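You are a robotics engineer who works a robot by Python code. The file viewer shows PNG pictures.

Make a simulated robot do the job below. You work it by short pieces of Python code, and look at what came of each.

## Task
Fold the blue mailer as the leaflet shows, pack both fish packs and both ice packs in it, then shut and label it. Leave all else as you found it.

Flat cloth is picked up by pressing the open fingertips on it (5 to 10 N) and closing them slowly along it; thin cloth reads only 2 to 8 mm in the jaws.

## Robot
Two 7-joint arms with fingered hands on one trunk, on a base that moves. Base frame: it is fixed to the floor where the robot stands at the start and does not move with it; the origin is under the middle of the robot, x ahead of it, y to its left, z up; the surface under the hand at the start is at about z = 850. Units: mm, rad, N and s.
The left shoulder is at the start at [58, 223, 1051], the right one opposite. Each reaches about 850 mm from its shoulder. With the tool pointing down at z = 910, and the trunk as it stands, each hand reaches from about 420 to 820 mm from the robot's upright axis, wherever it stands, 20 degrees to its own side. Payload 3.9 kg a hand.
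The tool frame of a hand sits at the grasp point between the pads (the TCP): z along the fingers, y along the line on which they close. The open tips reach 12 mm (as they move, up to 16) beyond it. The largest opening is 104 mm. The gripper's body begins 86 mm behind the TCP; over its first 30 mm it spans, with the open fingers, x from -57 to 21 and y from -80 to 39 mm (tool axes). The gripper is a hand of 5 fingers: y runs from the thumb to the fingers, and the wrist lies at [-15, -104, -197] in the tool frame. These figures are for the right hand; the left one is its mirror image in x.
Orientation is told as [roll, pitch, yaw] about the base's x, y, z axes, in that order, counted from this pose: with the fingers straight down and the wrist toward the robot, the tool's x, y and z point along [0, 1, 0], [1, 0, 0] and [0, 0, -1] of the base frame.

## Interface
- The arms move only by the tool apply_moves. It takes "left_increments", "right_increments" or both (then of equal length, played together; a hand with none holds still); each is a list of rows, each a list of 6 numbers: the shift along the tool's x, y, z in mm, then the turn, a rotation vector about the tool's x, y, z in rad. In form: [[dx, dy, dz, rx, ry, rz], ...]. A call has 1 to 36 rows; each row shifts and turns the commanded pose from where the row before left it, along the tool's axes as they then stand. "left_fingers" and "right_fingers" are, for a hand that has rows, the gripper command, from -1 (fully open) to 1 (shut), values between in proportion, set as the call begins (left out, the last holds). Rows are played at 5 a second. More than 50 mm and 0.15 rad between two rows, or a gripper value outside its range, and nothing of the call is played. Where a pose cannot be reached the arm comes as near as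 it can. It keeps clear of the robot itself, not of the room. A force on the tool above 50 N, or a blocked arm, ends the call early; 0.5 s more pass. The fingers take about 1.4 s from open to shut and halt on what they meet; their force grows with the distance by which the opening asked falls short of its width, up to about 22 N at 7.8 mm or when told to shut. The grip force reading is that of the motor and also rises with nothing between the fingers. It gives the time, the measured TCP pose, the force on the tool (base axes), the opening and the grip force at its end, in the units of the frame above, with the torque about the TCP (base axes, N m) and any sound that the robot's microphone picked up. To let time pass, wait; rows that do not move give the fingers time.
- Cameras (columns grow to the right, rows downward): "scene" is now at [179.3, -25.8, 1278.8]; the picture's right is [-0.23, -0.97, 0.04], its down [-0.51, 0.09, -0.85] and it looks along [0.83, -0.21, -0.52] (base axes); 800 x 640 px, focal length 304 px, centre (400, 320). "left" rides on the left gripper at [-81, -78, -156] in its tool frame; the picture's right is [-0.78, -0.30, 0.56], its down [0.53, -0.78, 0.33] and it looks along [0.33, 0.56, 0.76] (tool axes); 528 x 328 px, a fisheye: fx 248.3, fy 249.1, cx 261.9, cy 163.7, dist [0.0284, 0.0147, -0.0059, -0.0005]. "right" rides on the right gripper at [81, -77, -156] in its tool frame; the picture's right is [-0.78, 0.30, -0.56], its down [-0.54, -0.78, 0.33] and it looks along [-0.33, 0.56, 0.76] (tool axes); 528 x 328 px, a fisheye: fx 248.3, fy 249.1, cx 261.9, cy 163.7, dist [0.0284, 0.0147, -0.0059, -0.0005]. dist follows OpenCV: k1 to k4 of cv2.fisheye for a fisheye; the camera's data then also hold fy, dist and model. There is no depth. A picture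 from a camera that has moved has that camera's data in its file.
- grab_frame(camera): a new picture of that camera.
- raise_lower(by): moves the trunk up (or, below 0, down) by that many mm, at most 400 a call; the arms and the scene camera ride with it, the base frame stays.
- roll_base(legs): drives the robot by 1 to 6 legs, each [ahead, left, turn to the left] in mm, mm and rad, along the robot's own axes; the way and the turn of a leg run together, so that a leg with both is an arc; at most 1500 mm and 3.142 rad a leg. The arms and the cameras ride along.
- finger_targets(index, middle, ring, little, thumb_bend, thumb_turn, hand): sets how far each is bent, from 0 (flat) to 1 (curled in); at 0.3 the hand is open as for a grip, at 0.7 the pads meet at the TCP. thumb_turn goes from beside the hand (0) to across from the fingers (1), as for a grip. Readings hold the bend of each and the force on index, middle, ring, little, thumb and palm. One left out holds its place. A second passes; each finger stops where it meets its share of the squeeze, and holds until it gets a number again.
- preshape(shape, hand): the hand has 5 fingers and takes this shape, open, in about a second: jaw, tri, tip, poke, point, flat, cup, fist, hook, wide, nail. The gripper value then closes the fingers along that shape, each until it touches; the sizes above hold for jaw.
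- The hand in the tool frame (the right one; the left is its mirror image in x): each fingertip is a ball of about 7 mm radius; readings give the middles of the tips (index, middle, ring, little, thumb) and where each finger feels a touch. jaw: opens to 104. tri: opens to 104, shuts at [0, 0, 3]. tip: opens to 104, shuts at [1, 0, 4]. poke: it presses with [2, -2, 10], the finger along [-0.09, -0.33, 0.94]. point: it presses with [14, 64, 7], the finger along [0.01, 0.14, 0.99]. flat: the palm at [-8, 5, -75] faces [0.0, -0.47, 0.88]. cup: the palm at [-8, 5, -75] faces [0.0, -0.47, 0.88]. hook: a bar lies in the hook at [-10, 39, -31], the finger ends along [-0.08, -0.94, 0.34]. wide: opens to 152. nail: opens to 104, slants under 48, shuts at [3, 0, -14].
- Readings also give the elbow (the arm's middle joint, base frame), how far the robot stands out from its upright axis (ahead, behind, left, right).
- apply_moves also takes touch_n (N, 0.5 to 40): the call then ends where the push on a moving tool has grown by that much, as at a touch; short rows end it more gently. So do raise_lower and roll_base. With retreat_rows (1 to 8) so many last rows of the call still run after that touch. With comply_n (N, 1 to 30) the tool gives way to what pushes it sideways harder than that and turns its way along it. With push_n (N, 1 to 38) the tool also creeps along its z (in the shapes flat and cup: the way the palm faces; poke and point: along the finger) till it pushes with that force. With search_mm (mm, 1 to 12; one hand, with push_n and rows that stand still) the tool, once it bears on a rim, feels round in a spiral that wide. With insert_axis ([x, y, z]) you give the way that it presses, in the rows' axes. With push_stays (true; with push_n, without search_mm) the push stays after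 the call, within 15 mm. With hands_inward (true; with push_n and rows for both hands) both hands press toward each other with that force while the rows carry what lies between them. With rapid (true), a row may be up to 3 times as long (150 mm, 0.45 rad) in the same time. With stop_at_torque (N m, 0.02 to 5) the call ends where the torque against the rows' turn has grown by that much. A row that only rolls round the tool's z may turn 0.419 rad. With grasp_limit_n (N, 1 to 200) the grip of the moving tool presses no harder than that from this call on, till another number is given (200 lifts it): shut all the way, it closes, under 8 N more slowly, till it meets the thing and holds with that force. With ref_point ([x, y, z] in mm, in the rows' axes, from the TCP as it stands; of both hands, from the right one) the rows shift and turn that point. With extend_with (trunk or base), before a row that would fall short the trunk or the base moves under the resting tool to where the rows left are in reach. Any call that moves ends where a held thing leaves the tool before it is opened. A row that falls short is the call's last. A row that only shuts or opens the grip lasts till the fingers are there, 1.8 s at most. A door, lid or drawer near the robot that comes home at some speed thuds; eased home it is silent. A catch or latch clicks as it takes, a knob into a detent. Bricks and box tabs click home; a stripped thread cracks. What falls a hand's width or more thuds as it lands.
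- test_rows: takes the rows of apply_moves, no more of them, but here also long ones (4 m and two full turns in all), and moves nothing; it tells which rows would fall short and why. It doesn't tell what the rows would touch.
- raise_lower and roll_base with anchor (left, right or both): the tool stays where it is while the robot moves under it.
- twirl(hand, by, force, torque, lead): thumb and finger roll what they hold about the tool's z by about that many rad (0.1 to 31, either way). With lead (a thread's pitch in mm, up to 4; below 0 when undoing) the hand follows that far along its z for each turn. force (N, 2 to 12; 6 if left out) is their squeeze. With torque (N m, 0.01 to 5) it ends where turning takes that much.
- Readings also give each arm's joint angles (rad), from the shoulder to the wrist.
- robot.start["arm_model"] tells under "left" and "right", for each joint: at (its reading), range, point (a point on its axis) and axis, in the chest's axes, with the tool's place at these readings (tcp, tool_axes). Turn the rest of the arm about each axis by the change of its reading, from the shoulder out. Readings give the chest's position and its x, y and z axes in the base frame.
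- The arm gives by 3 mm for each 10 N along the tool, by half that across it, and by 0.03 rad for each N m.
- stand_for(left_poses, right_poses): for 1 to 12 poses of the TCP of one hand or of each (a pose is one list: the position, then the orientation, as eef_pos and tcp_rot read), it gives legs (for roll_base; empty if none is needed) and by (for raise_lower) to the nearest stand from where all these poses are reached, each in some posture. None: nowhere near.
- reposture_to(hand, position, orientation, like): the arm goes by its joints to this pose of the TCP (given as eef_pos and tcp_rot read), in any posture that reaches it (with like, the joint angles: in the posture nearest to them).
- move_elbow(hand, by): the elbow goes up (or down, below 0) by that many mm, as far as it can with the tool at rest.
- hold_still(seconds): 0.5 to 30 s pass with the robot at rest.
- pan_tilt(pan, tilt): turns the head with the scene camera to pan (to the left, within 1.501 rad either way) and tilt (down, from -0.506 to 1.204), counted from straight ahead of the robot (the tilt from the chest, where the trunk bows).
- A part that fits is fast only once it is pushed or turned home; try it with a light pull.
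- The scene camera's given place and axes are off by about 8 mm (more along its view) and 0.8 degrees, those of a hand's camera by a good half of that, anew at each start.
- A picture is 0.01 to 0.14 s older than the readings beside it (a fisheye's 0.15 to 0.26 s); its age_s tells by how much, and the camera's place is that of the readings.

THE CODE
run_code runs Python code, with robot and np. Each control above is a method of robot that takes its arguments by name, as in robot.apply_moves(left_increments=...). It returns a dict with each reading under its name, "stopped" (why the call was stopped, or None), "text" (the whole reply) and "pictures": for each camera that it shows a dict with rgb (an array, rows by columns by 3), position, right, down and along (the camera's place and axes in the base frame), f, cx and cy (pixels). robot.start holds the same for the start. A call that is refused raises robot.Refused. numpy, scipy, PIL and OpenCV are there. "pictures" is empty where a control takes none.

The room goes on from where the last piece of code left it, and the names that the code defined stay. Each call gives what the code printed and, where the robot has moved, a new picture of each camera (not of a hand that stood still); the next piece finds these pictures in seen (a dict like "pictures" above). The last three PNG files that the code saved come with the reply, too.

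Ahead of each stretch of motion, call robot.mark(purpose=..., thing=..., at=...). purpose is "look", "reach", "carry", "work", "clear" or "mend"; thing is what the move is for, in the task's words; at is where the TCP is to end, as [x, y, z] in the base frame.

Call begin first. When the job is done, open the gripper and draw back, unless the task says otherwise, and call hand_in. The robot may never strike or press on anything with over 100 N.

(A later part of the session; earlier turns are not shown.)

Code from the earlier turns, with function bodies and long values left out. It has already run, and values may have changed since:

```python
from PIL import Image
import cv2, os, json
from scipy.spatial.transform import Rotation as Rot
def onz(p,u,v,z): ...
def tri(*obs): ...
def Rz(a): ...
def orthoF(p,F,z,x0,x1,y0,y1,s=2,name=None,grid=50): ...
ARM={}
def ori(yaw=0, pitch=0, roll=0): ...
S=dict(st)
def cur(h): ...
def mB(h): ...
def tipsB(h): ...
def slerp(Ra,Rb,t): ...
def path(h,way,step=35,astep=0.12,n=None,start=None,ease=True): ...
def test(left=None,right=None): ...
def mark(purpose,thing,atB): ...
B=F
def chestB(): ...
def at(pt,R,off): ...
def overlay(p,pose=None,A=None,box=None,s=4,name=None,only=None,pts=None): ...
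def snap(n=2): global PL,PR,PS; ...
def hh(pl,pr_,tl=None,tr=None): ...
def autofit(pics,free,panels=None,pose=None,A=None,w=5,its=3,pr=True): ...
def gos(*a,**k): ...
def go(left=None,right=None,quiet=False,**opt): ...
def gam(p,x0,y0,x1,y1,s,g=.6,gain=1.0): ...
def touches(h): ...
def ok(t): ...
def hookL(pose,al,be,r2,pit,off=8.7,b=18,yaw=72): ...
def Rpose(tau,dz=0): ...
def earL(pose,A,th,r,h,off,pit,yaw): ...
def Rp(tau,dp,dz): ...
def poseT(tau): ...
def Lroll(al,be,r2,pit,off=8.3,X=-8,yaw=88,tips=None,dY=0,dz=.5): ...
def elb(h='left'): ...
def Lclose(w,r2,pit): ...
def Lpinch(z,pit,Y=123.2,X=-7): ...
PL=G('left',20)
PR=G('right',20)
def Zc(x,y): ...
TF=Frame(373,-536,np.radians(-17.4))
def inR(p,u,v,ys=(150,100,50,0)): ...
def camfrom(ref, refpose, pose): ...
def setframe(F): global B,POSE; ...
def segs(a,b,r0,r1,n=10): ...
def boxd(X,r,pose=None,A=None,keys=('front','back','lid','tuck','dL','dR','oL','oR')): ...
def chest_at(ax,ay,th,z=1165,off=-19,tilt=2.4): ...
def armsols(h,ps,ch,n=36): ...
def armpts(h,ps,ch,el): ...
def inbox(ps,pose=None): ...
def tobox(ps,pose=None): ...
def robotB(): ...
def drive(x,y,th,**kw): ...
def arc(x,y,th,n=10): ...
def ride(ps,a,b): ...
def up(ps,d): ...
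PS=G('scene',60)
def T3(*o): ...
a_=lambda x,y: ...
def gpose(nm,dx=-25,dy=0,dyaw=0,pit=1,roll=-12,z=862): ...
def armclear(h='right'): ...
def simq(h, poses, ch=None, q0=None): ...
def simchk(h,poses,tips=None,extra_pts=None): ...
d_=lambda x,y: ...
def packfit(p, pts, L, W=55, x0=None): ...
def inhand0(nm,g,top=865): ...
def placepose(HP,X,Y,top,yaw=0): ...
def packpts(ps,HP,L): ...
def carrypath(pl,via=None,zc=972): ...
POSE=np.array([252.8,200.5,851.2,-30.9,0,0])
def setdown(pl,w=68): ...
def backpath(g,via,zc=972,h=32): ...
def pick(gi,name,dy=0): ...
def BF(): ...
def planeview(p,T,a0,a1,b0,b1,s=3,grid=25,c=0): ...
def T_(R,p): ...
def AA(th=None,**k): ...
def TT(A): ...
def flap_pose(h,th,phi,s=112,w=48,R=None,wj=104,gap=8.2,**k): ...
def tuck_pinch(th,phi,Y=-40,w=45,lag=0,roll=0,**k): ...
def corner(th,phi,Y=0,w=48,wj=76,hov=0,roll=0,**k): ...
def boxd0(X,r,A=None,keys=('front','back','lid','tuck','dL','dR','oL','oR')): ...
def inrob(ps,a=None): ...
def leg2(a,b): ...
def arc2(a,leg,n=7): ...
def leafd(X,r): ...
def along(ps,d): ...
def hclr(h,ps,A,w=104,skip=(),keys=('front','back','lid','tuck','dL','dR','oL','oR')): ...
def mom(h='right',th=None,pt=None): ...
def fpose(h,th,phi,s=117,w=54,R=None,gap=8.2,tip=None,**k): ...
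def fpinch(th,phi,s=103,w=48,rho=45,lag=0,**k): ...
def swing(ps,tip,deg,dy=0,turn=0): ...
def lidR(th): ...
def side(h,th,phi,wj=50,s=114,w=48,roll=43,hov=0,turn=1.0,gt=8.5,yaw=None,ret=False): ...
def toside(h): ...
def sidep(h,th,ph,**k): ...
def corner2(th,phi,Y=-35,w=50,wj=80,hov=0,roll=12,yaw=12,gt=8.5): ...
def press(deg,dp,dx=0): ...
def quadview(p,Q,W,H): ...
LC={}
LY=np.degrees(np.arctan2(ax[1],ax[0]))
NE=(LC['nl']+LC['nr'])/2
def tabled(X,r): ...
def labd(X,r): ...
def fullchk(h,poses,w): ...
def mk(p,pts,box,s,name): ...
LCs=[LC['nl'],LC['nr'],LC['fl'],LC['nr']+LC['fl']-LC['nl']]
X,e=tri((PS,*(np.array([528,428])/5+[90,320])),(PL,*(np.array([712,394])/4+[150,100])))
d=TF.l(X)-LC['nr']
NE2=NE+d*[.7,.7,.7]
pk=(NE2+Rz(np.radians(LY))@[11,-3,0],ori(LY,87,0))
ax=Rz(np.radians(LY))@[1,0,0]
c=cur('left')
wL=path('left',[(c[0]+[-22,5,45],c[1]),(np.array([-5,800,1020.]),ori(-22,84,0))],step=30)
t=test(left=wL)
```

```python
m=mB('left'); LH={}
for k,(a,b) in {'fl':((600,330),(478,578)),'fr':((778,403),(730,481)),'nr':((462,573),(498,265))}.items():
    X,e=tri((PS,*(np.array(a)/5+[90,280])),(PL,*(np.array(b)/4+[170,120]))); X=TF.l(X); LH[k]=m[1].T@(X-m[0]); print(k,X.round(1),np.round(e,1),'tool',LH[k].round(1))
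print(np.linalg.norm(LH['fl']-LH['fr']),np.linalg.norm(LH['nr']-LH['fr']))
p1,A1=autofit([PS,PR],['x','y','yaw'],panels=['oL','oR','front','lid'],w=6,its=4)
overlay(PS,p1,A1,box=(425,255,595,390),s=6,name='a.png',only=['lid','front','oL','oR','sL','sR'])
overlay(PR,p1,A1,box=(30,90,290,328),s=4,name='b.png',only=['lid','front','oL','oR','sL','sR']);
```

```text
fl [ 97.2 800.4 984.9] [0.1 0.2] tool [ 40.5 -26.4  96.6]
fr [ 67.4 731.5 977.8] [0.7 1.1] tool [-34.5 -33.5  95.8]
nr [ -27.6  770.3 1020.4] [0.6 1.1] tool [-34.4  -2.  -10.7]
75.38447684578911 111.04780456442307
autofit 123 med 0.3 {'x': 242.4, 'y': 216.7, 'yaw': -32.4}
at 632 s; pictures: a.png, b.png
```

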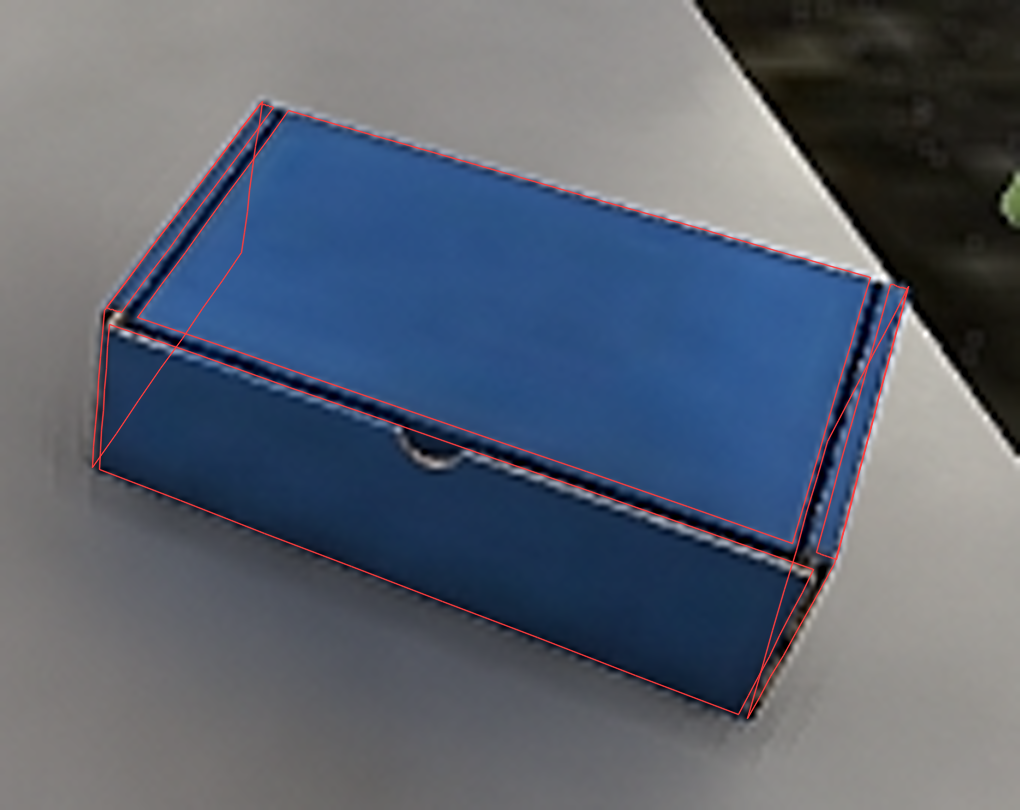

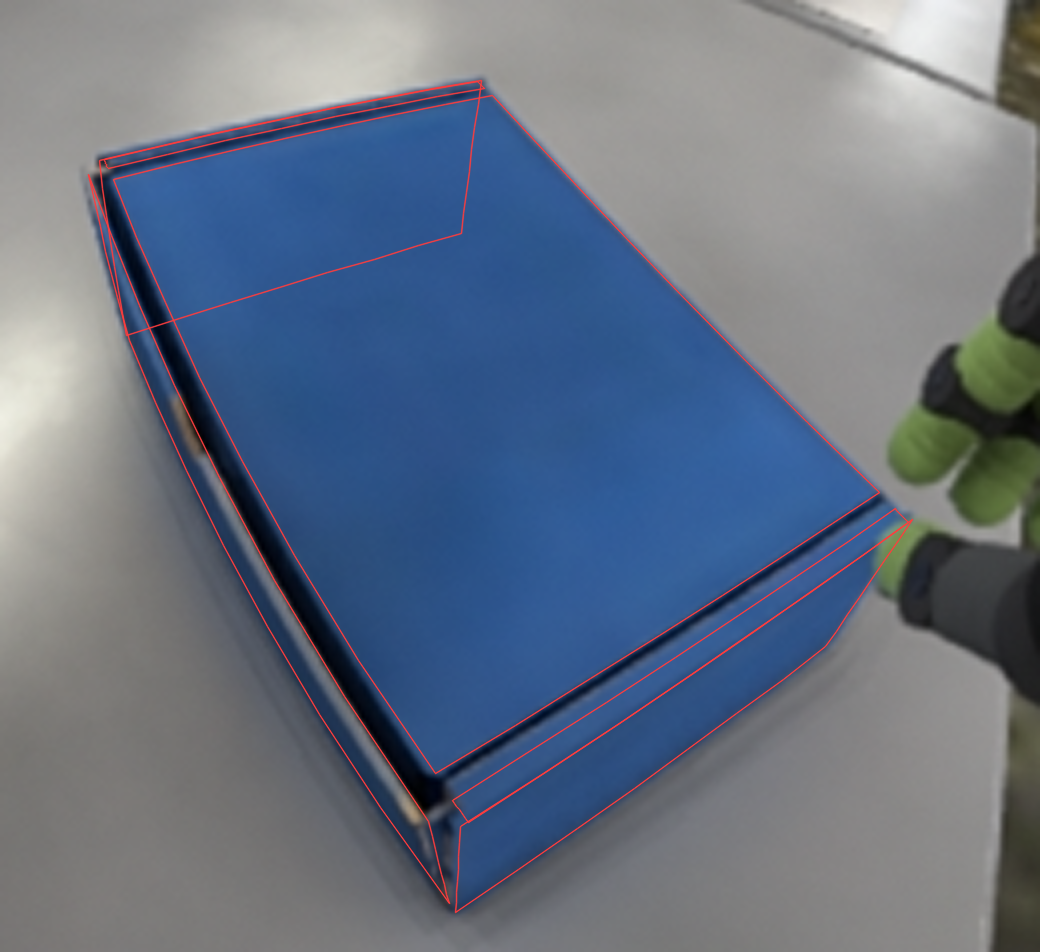

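```python
POSE[:4]=[242.3,216.9,851.2,-32.5]
FE=(LH['fl']+LH['fr'])/2; dl=LH['fl']-LH['fr']; rollc=np.arctan2(dl[1],dl[0]); yawc=np.arctan2(dl[2],dl[0]); print(FE.round(1),np.degrees([rollc,yawc]).round(1))
def labR(p,dyaw=0): return ori(dyaw,p,0)@Rot.from_rotvec([0,0,-rollc]).as_matrix()
def labpose(X,Y,z,p,dyaw=0): return inbox(at([X,Y,z],labR(p,dyaw),FE))
hov=labpose(56,-20.5,962,80); print(tobox(hov)[0].round(1),(labR(80)@dl).round(1))
c=cur('left')
wL=path('left',[(np.array([50,600,1035.]),slerp(c[1],hov[1],.4)),(np.array([140,370,1030.]),slerp(c[1],hov[1],.85)),hov],step=42)
low=inbox((np.array([-44,-23,958.]),labR(72)))
print(len(wL)); t=test(left=wL+[labpose(56,-20.5,935,80),low]); fullchk('left',wL+[labpose(56,-20.5,935,80),low],0)
print([hh(p_,mB('right'))[0] for p_ in wL])
```

```text
[  3.  -30.   96.2] [5.3 0.6]
[ -33.5  -20.7 1008.4] [ 0.8 75.4 -0.1]
16
every row is in reach
left fingertips at the last pose, as now bent (base frame): [[622.0, -390.0, 960.0], [635.0, -379.0, 961.0], [644.0, -365.0, 958.0], [647.0, -346.0, 959.0], [623.0, -383.0, 951.0]]
label/disp [75, 84, 97, 107, 118, 136, 149, 166, 188, 213, 232, 239, 239, 230, 225, 218, 207, 250]
table [138, 133, 129, 125, 122, 114, 102, 92, 82, 74, 67, 59, 49, 38, 30, 26, 7, 17]
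leaf 228 box -4 margin [25, 19, 13, 8, 6, 7, 11, 17, 24, 33, 33, 34, 33, 31, 28, 29, 32, 21] end elbow [-188.  567.  865.]
[625, 586, 546, 507, 468, 431, 396, 362, 329, 297, 265, 235, 199, 161, 125, 108]
at 632 s; pictures: scene
```

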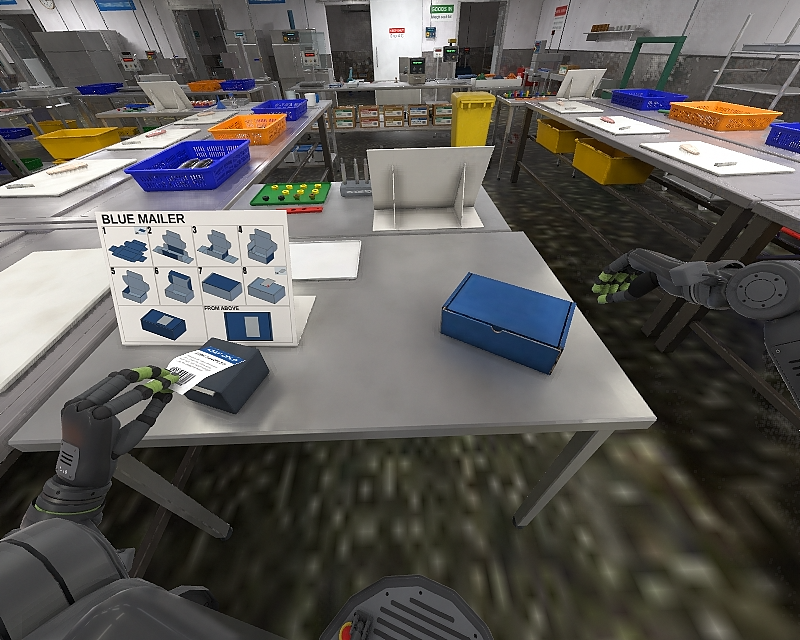

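```python
hov=labpose(56,-20.5,958,76)
wL=path('left',[(np.array([55,600,1035.]),slerp(c[1],hov[1],.4)),(np.array([145,370,1032.]),slerp(c[1],hov[1],.85)),hov],step=42)
low=inbox((np.array([-42,-23,966.]),labR(70)))
t=test(left=wL+[labpose(56,-20.5,935,76),low]); assert ok(t); fullchk('left',wL[-3:]+[labpose(56,-20.5,935,76),low],0)
mark('carry','label',low[0])
r=gos(left=wL); touches('left'); print('elbow',elb('left'))
A_,r_=armpts('left',mB('left'),chestB(),B.l(np.array(S['left_elbow']))); print('arm-table',tabled(A_,r_).min().round())
snap(3)
Image.fromarray(cv2.resize(PS['rgb'][240:400,400:600],None,fx=5,fy=5,interpolation=cv2.INTER_CUBIC)).save('a.png')
Image.fromarray(cv2.resize(PL['rgb'][120:328,170:420],None,fx=4,fy=4,interpolation=cv2.INTER_CUBIC)).save('b.png')
Image.fromarray(cv2.resize(PR['rgb'][40:328,0:290],None,fx=4,fy=4,interpolation=cv2.INTER_CUBIC)).save('c.png')
```

```text
every row is in reach
left fingertips at the last pose, as now bent (base frame): [[623.0, -391.0, 968.0], [636.0, -380.0, 969.0], [645.0, -366.0, 966.0], [649.0, -348.0, 968.0], [624.0, -385.0, 959.0]]
label/disp [301, 223, 215, 203, 215]
table [58, 40, 37, 21, 27]
leaf 306 box 4 margin [1, 29, 29, 33, 31] end elbow [-158.  586.  869.]
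t 636.5 stopped: None
left pos [ 204.5  214.3 1011.7] ypr [-10.7  75.2 -21.4] err [-1.3 -1.2  1.2] 0.3 F [ 1.  -0.2 -0.5] w 0.0 ff [5.9, 2.2, 0.0, 0.0, 7.6, 0.0] q [ 0.55 -0.04 -0.62  1.46  1.57  0.51 -1.4 ]
   i [ 204.3  207.5 1009.4]   m [ 213.   222.8 1009.9]   T [ 206.7  213.5 1009.1]
elbow [-128.  589.  881.]
arm-table 34.0
at 636 s; pictures: scene, left, a.png, b.png, c.png
```

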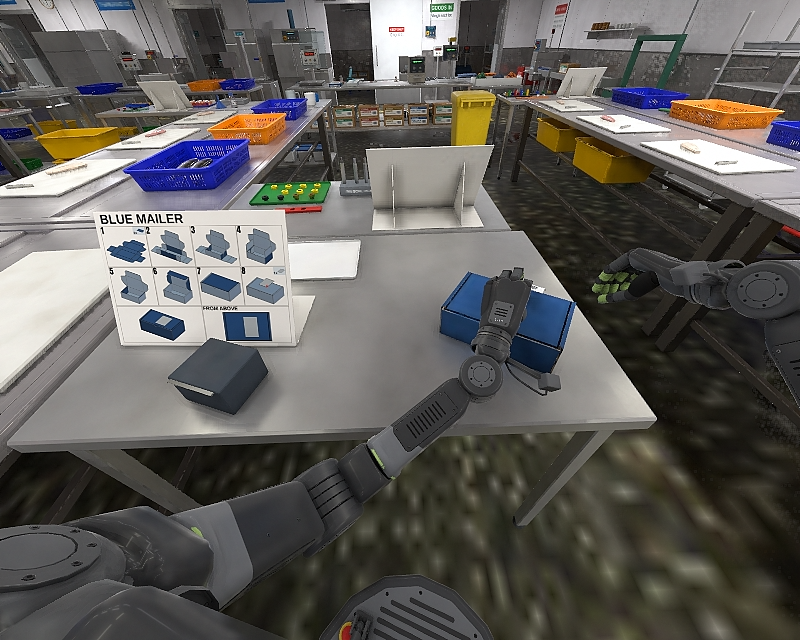

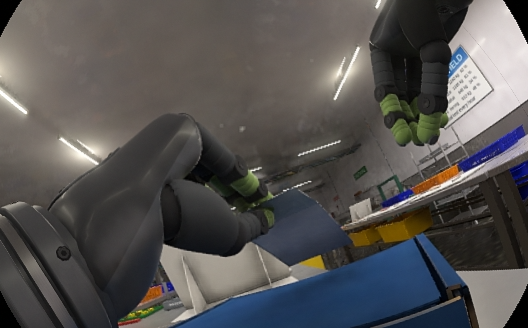

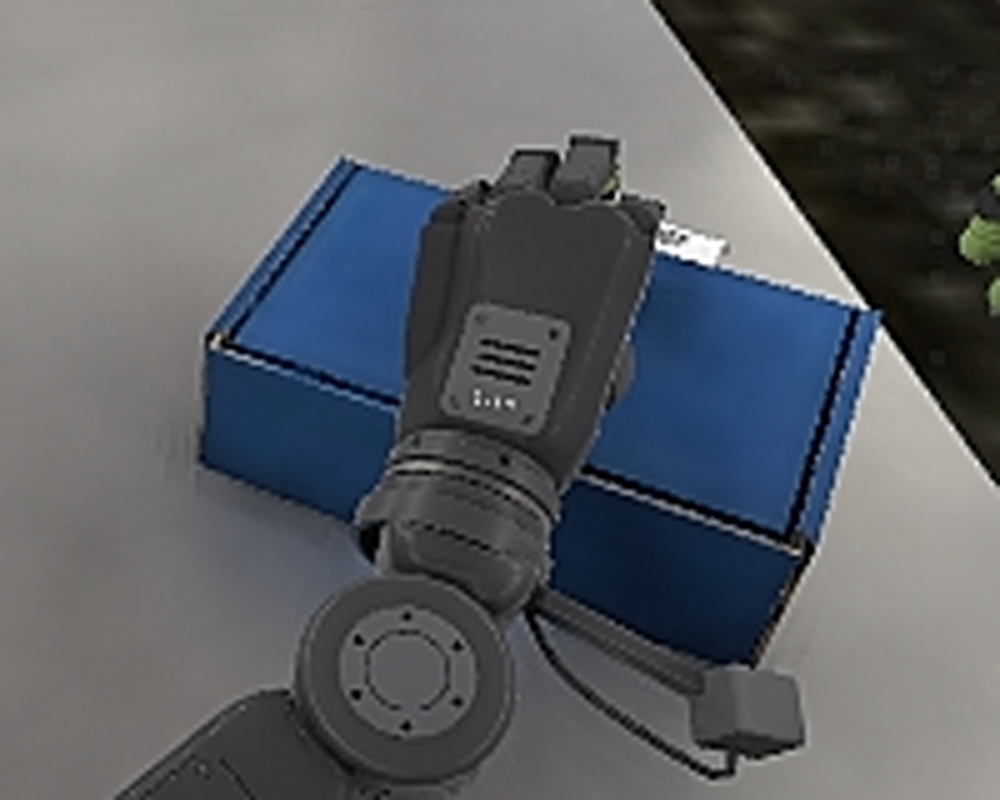

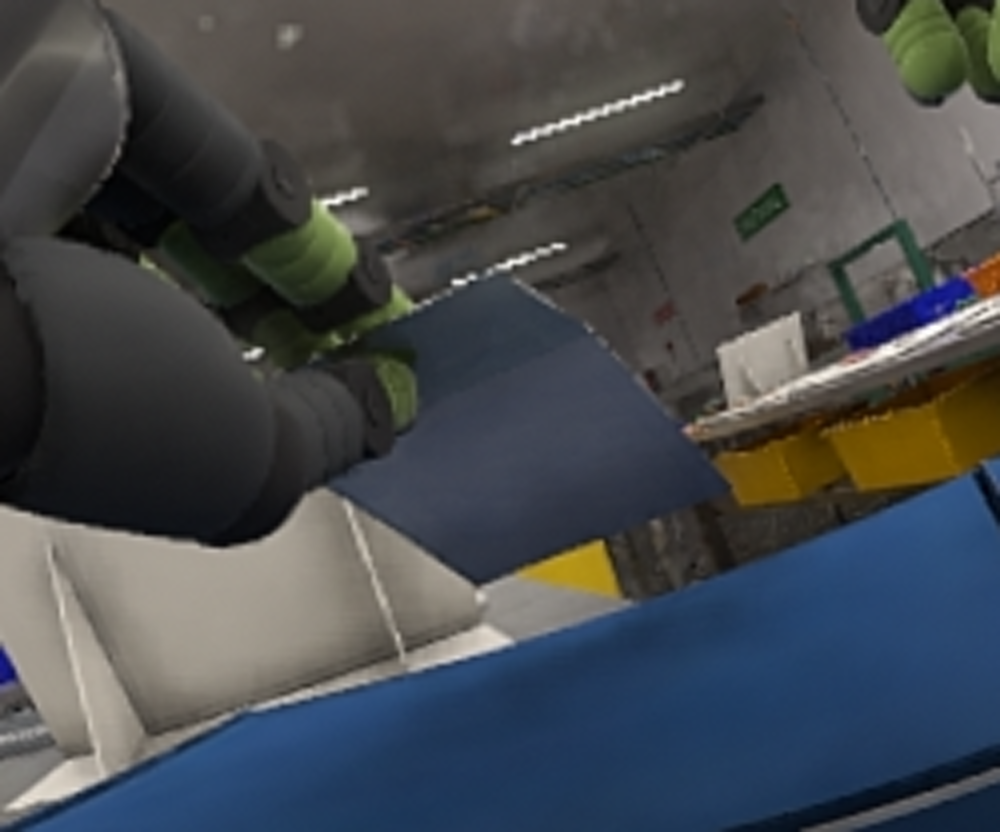

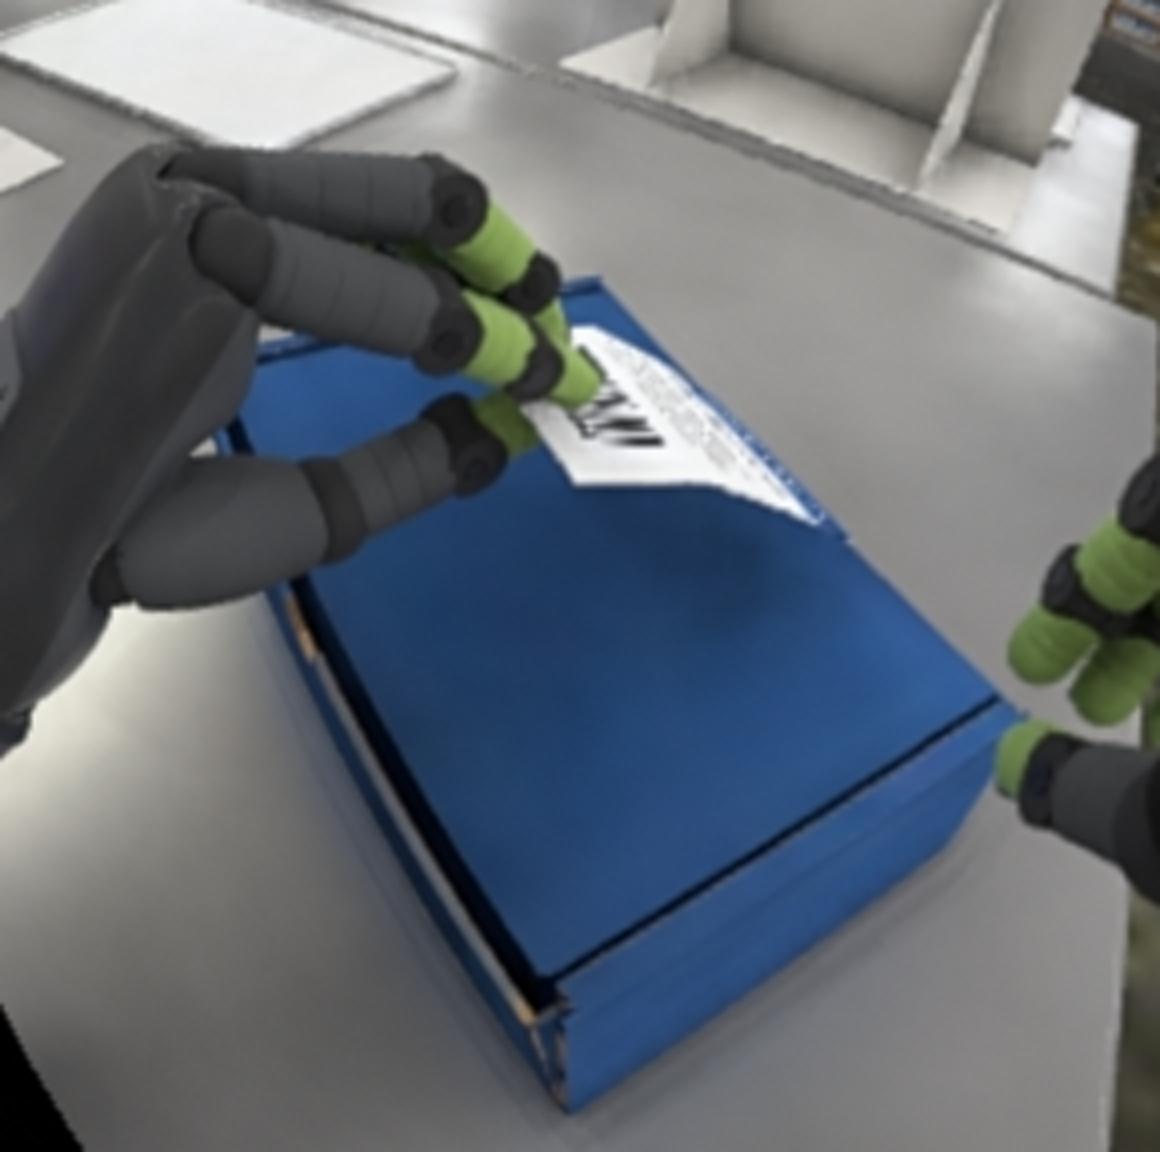

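```python
F_=BF()
for k,(a,b) in {'nr':((503,273),(575,486)),'fr':((731,486),(848,540)),'j1':((585,325),(700,484))}.items():
    X,e=tri((PL,*(np.array(a)/4+[170,120])),(PR,*(np.array(b)/4+[0,40]))); print(k,F_.l(X).round(1),np.round(e,1))
m=mB('left'); print('pred',{k:F_.l(B.w(m[0]+m[1]@v)).round(1).tolist() for k,v in LH.items()})
orthoF(PR,F_,934,-110,110,-150,150,3,'a.png',grid=25)
overlay(PL,box=(150,200,528,328),s=3,name='b.png',only=['lid','front','oL','oR','sL','sR']);
```

```text
nr [ -38.   -56.6 1011.1] [1.  0.8]
fr [ 58.3 -58.7 955.3] [0.1 0.1]
j1 [  -4.7  -57.6 1000.8] [1.3 1.1]
pred {'fl': [56.2, 15.0, 959.3], 'fr': [55.2, -60.4, 959.7], 'nr': [-40.7, -56.9, 1015.5]}
at 636 s; pictures: a.png, b.png
```

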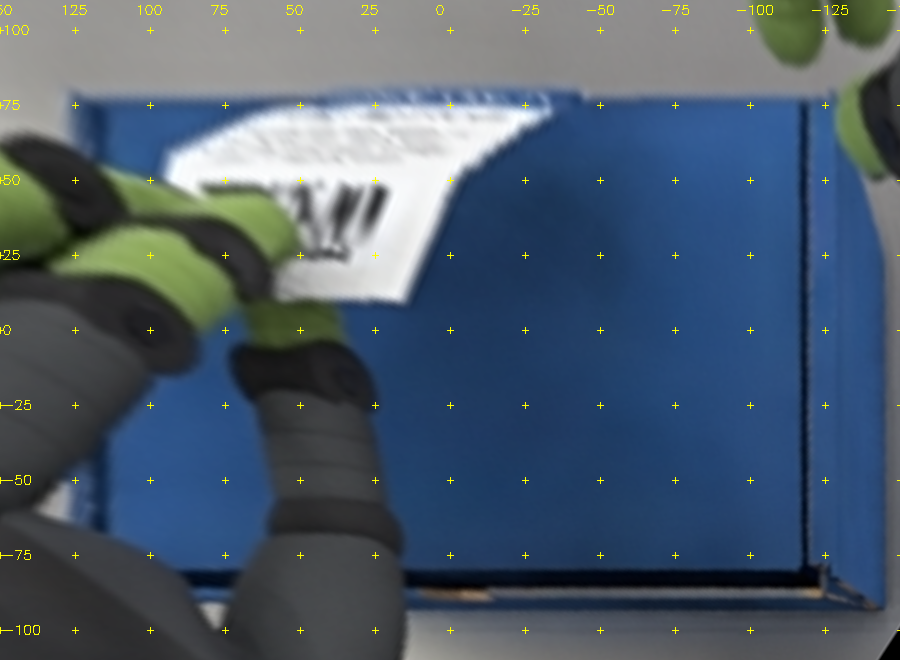

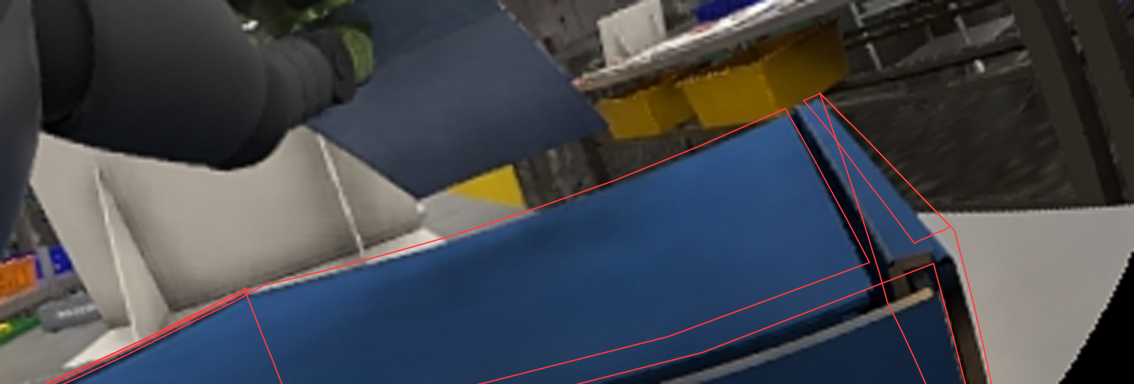

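```python
cb=tobox(cur('left')); print(cb[0].round(1))
def lp(dx,dz,p,dy=0.5): return inbox((cb[0]+[dx,dy,dz],labR(p,1.0)))
wl=[lp(-1,-10,76),lp(-2,-20,76),lp(-3,-25,75.5),lp(-6,-33,73.5),lp(-9,-40,71.5),lp(-10.5,-45,70)]
print([tobox(p_)[0].round(1).tolist() for p_ in wl]); fullchk('left',wl,0)
TR=np.array(S['right_fingertips'],float)
def rpress(X,Y,z,yaw,pit,roll):
    R=ori(yaw,pit,roll); q=TR@R.T; i=q[:,2].argmin(); return inbox(at([X,Y,z+7.5],R,TR[i])),i,(q[:,2]-q[:,2].min()).round(1)
for yaw,pit,roll in [(30,22,18),(45,22,18),(55,15,10),(60,22,10),(45,5,10),(70,22,10)]:
    ps,i,dz=rpress(38,-22,932,yaw,pit,roll); so=armsols('right',ps,chestB(),48); W=ps[0]+ps[1]@ARM['right']['wt']
    print(yaw,pit,roll,i,dz,hh(wl[-1],ps),'mg',max([round(s[0],2) for s in so],default=None),'dist',np.linalg.norm(W-(chestB()[0]+chestB()[1]@ARM['right']['S'])).round())
```

```text
[ -30.1  -20.7 1010.5]
[[-31.1, -20.2, 1000.5], [-32.1, -20.2, 990.5], [-33.1, -20.2, 985.5], [-36.1, -20.2, 977.5], [-39.1, -20.2, 970.5], [-40.6, -20.2, 965.5]]
label/disp [186, 188, 188, 186, 184, 183]
table [29, 24, 22, 23, 24, 25]
leaf 292 box 3 margin [38, 38, 38, 39, 40, 40] end elbow [-130.  604.  877.]
30 22 18 4 [9.1 3.  2.4 9.7 0. ] (32, 'index1', 'camera') mg 0.76 dist 575.0
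45 22 18 4 [9.1 3.  2.4 9.7 0. ] (46, 'index3', 'thenar') mg 0.63 dist 609.0
55 15 10 4 [ 5.8  1.8  3.3 12.9  0. ] (47, 'index3', 'thenar') mg 0.33 dist 627.0
60 22 10 4 [ 8.3  4.4  6.  15.5  0. ] (48, 'index3', 'thenar') mg 0.32 dist 627.0
45 5 10 1 [ 4.   0.   1.2 10.7  1.9] (27, 'index3', 'thumb2') mg 0.6 dist 607.0
70 22 10 4 [ 8.3  4.4  6.  15.5  0. ] (54, 'index3', 'thenar') mg None dist 654.0
at 636 s; pictures: none, as the robot has not moved
```

```python
pr1,i,dz=rpress(38,-22,932,40,15,12); print(i,dz)
hvR=inbox((tobox(pr1)[0]+[0,-45,55],tobox(pr1)[1]))
wR=path('right',[hvR],n=7); wl7=[lp(-.5,-4,76)]+wl
t=test(left=wl7,right=wR); assert ok(t); print([hh(a,b)[0] for a,b in zip(wl7,wR)])
r=go(left=wl7,right=wR,touch_n=5); touches('left')
A_,r_=armpts('left',mB('left'),chestB(),B.l(np.array(S['left_elbow']))); print('arm-table',tabled(A_,r_).min().round())
snap(3)
orthoF(PR,F_,932,-110,110,-150,150,3,'a.png',grid=25)
Image.fromarray(cv2.resize(PL['rgb'][120:328,170:420],None,fx=4,fy=4,interpolation=cv2.INTER_CUBIC)).save('b.png')
Image.fromarray(cv2.resize(PR['rgb'][80:328,20:330],None,fx=4,fy=4,interpolation=cv2.INTER_CUBIC)).save('c.png')
```

```text
4 [ 6.   1.4  2.3 11.4  0. ]
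every row is in reach
left fingertips at the last pose, as now bent (base frame): [[626.0, -391.0, 968.0], [639.0, -380.0, 968.0], [647.0, -365.0, 964.0], [651.0, -346.0, 967.0], [627.0, -384.0, 958.0]]
right fingertips at the last pose, as now bent (base frame): [[664.0, -471.0, 1000.0], [662.0, -488.0, 997.0], [660.0, -505.0, 997.0], [656.0, -521.0, 1007.0], [643.0, -474.0, 995.0]]
[102, 90, 82, 75, 73, 71, 72]
t 641.1 stopped: None
left pos [196.2 221.9 966.1] ypr [-15.8  69.1 -14.9] err [-1.   0.3  0.6] 0.3 F [-0.2  0.8 -0.1] w 0.0 ff [5.8, 2.3, 0.0, 0.0, 7.6, 0.1] q [ 0.54  0.02 -0.72  1.48  1.77  0.61 -1.51]
right pos [248.6 139.5 997.9] ypr [ 7.5 15.1 12.1] err [ 0.2 -1.1 -1.9] 0.1 F [-0.2 -0.7  0.4] w 5.6 ff [0.0, 0.1, 0.0, 0.0, 0.1, 0.0] q [ 1.3   0.26 -0.73  0.91  1.14 -1.02 -0.13]
   i [196.2 215.  963.5]   m [203.2 230.2 963.2]   T [197.9 220.1 963.5]
arm-table 26.0
at 641 s; pictures: scene, right, left, a.png, b.png, c.png
```

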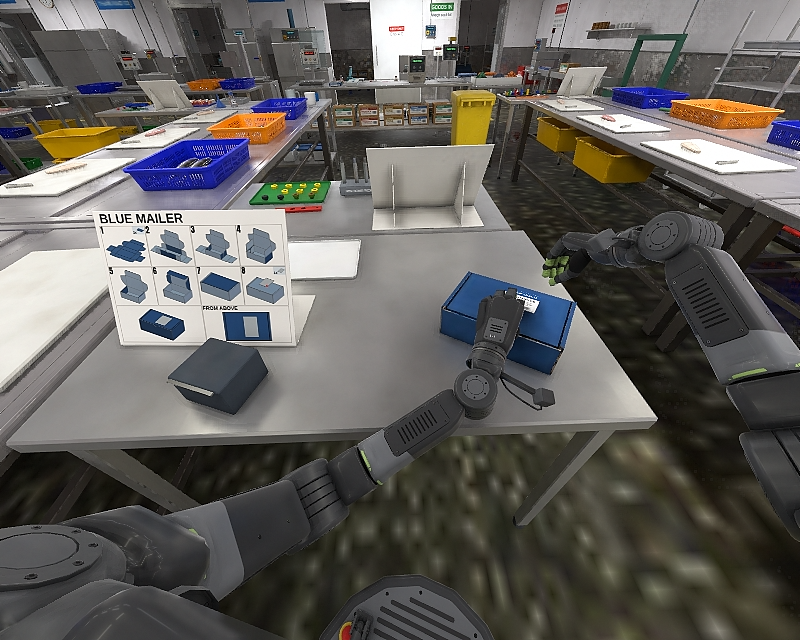

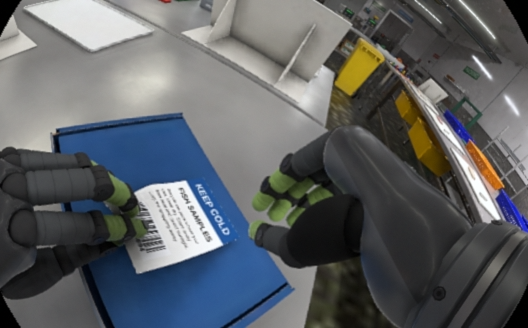

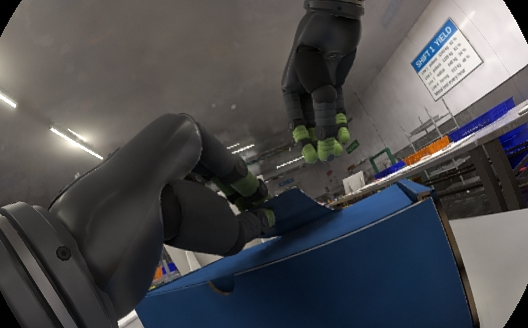

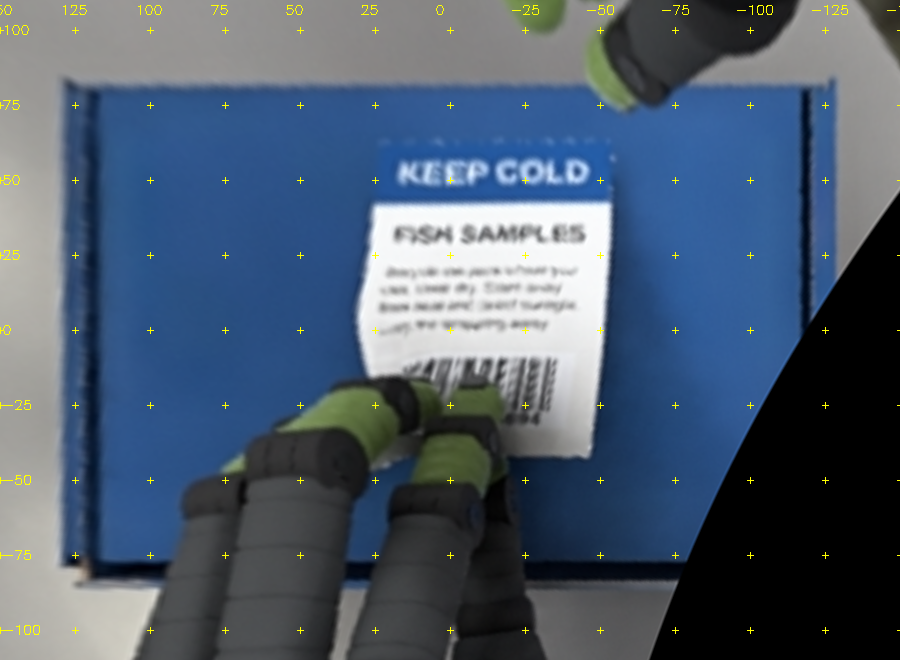

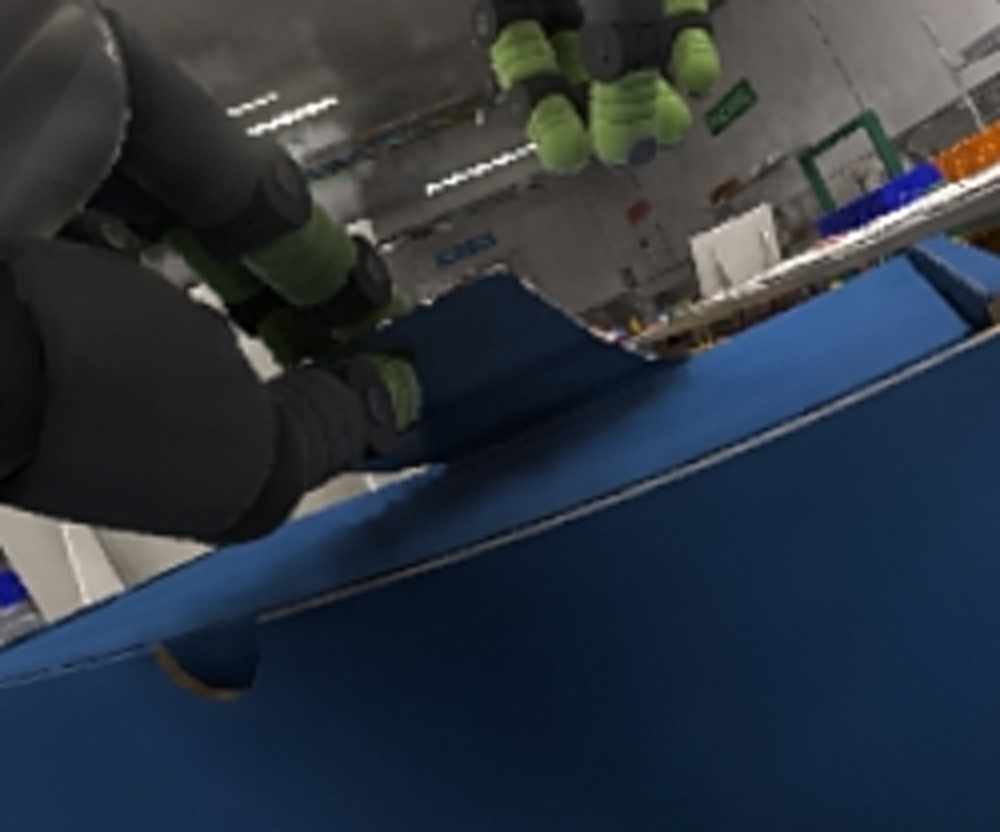

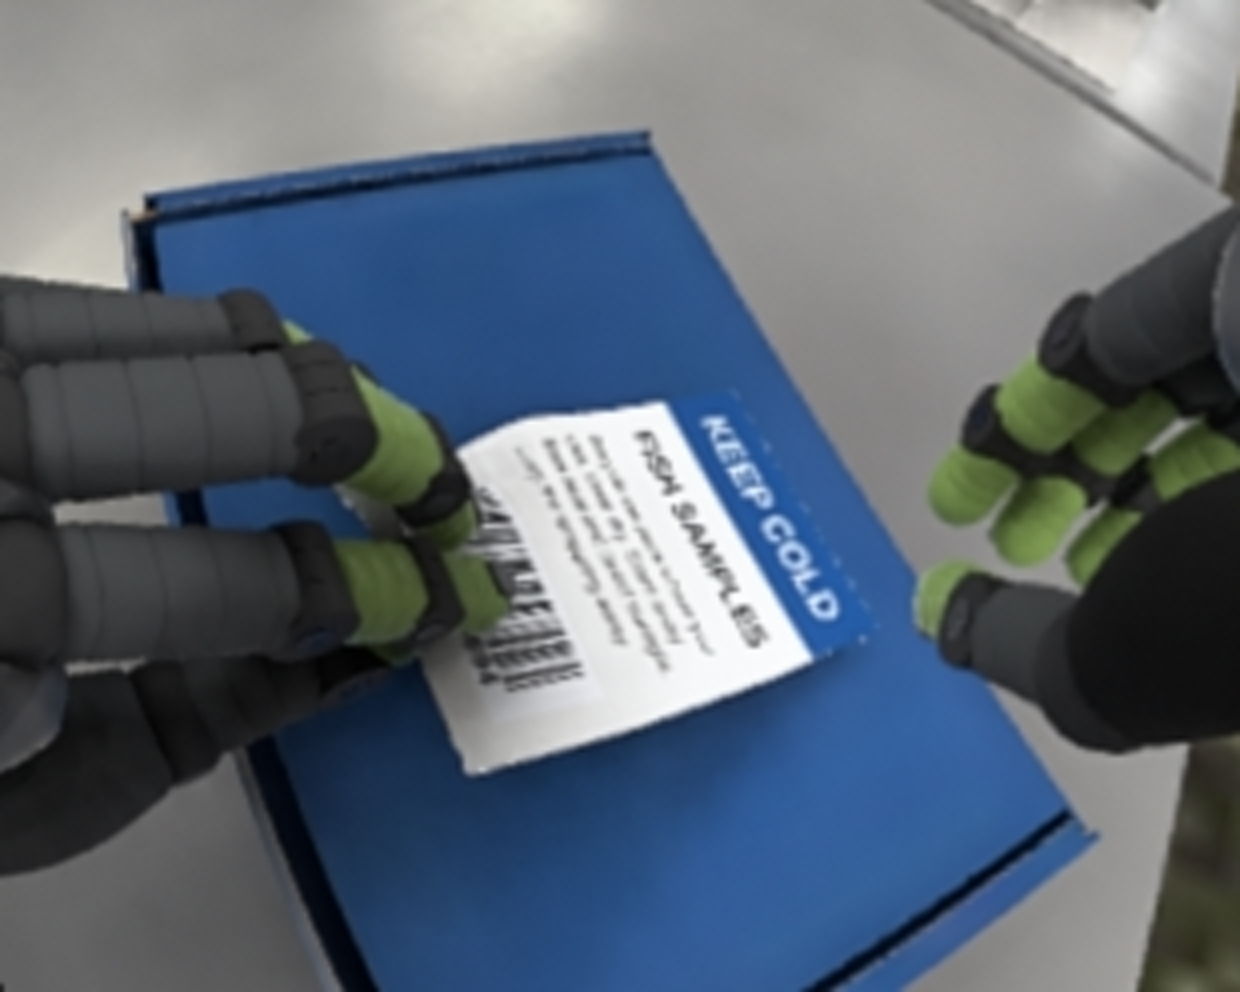

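```python
for k,(a,b) in {'fr':((690,361),(872,637)),'nr':((500,268),(467,773)),'lid br':((908,253),(1066,808))}.items():
    X,e=tri((PL,*(np.array(a)/4+[170,120])),(PR,*(np.array(b)/4+[20,80]))); print(k,F_.l(X).round(1),np.round(e,1))
print('cam R',F_.l(np.array(PR['position'])).round(),'cam L',F_.l(np.array(PL['position'])).round())
for z in (932,935,938):
    print(z,[F_.l(onz(PR,*(np.array(b)/4+[20,80]),z)).round(1).tolist() for b in ((872,637),(730,388),(810,664),(666,402),(1066,808),(651,152),(154,226))])
Image.fromarray(cv2.resize(gam(PL['rgb'])[175:235,280:370] if False else (255*(PL['rgb'][175:235,280:370]/255.)**.6).astype(np.uint8),None,fx=12,fy=12,interpolation=cv2.INTER_CUBIC)).save('b.png')
Image.fromarray(cv2.resize(PR['rgb'][165:260,170:260],None,fx=10,fy=10,interpolation=cv2.INTER_CUBIC)).save('c.png')
```

```text
fr [ 58.3 -54.8 934.5] [0.4 0.4]
nr [-47.8 -54.  969.5] [1.2 1.2]
lid br [  78.7 -117.7  934. ] [0.7 0.8]
cam R [ -71.  -96. 1143.] cam L [-204. -107.  956.]
932 [[59.9, -54.8, 932.0], [62.1, 24.2, 932.0], [41.0, -54.2, 932.0], [42.3, 25.2, 932.0], [80.1, -117.1, 932.0], [79.8, 118.3, 932.0], [-77.1, 117.1, 932.0]]
935 [[58.0, -55.4, 935.0], [60.2, 22.5, 935.0], [39.4, -54.7, 935.0], [40.7, 23.4, 935.0], [78.0, -116.8, 935.0], [77.7, 115.3, 935.0], [-77.0, 114.0, 935.0]]
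938 [[56.2, -55.9, 938.0], [58.3, 20.8, 938.0], [37.8, -55.3, 938.0], [39.1, 21.7, 938.0], [75.8, -116.5, 938.0], [75.5, 112.2, 938.0], [-76.9, 111.0, 938.0]]
at 641 s; pictures: b.png, c.png
```

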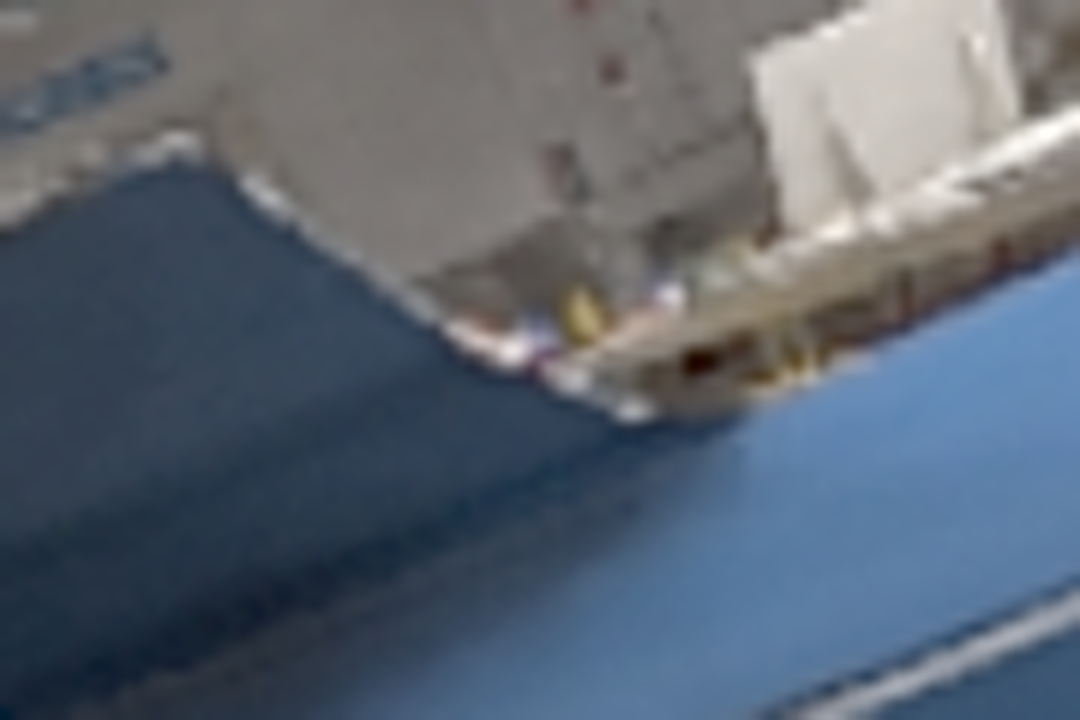

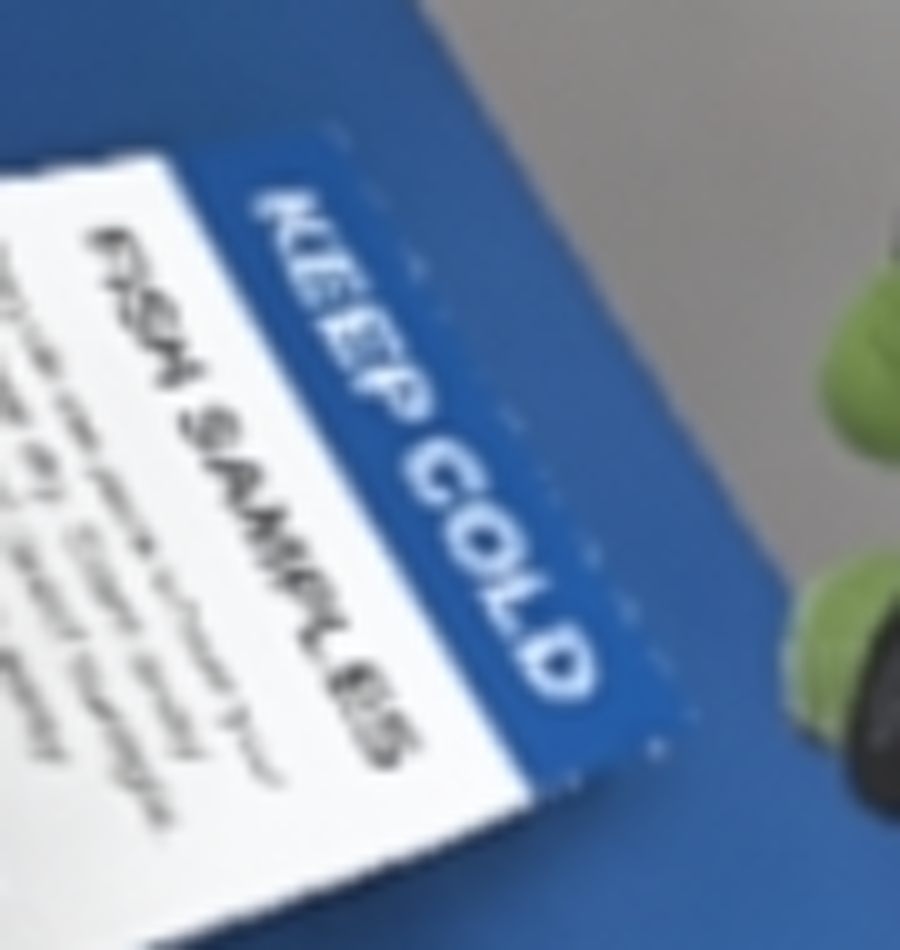

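```python
cl=tobox(cur('left'))
wl=[inbox((cl[0]+np.array(d),cl[1])) for d in ([0,-1.5,.5],[0,-3.5,.5],[-.3,-4.6,0],[-.3,-4.6,0])]
pr1,i,dz=rpress(42,-22,934.5,40,15,12)
wR=path('right',[inbox((tobox(pr1)[0]+[0,-12,28],tobox(pr1)[1])),up(pr1,14)],n=4)
t=test(left=wl,right=wR+[]); assert ok(t); print([hh(a,b)[0] for a,b in zip(wl,wR)])
r=gos(left=wl,right=wR)
snap(3)
orthoF(PR,F_,934.5,-110,110,-150,150,3,'a.png',grid=25)
```

```text
every row is in reach
left fingertips at the last pose, as now bent (base frame): [[623.0, -393.0, 968.0], [635.0, -383.0, 968.0], [644.0, -368.0, 964.0], [647.0, -349.0, 967.0], [624.0, -387.0, 958.0]]
right fingertips at the last pose, as now bent (base frame): [[701.0, -445.0, 962.0], [699.0, -462.0, 959.0], [697.0, -479.0, 959.0], [693.0, -495.0, 968.0], [680.0, -448.0, 956.0]]
[65, 55, 49, 47]
t 643.1 stopped: None
left pos [194.5 217.9 964.6] ypr [-15.8  69.1 -15. ] err [ 0.   0.  -0.9] 0.3 F [-0.5 -1.   0. ] w 0.0 ff [5.9, 2.4, 0.1, 0.1, 7.6, 0.0] q [ 0.54  0.01 -0.72  1.47  1.76  0.61 -1.5 ]
right pos [277.8 174.8 960.9] ypr [ 7.5 15.1 12.1] err [ 1.9 -1.7 -0.4] 0.1 F [0.6 0.3 0.2] w 5.6 ff [0.1, 0.0, 0.1, 0.0, 0.1, 0.0] q [ 1.29  0.14 -0.75  0.76  1.11 -0.92 -0.17]
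at 643 s; pictures: scene, right, left, a.png
```

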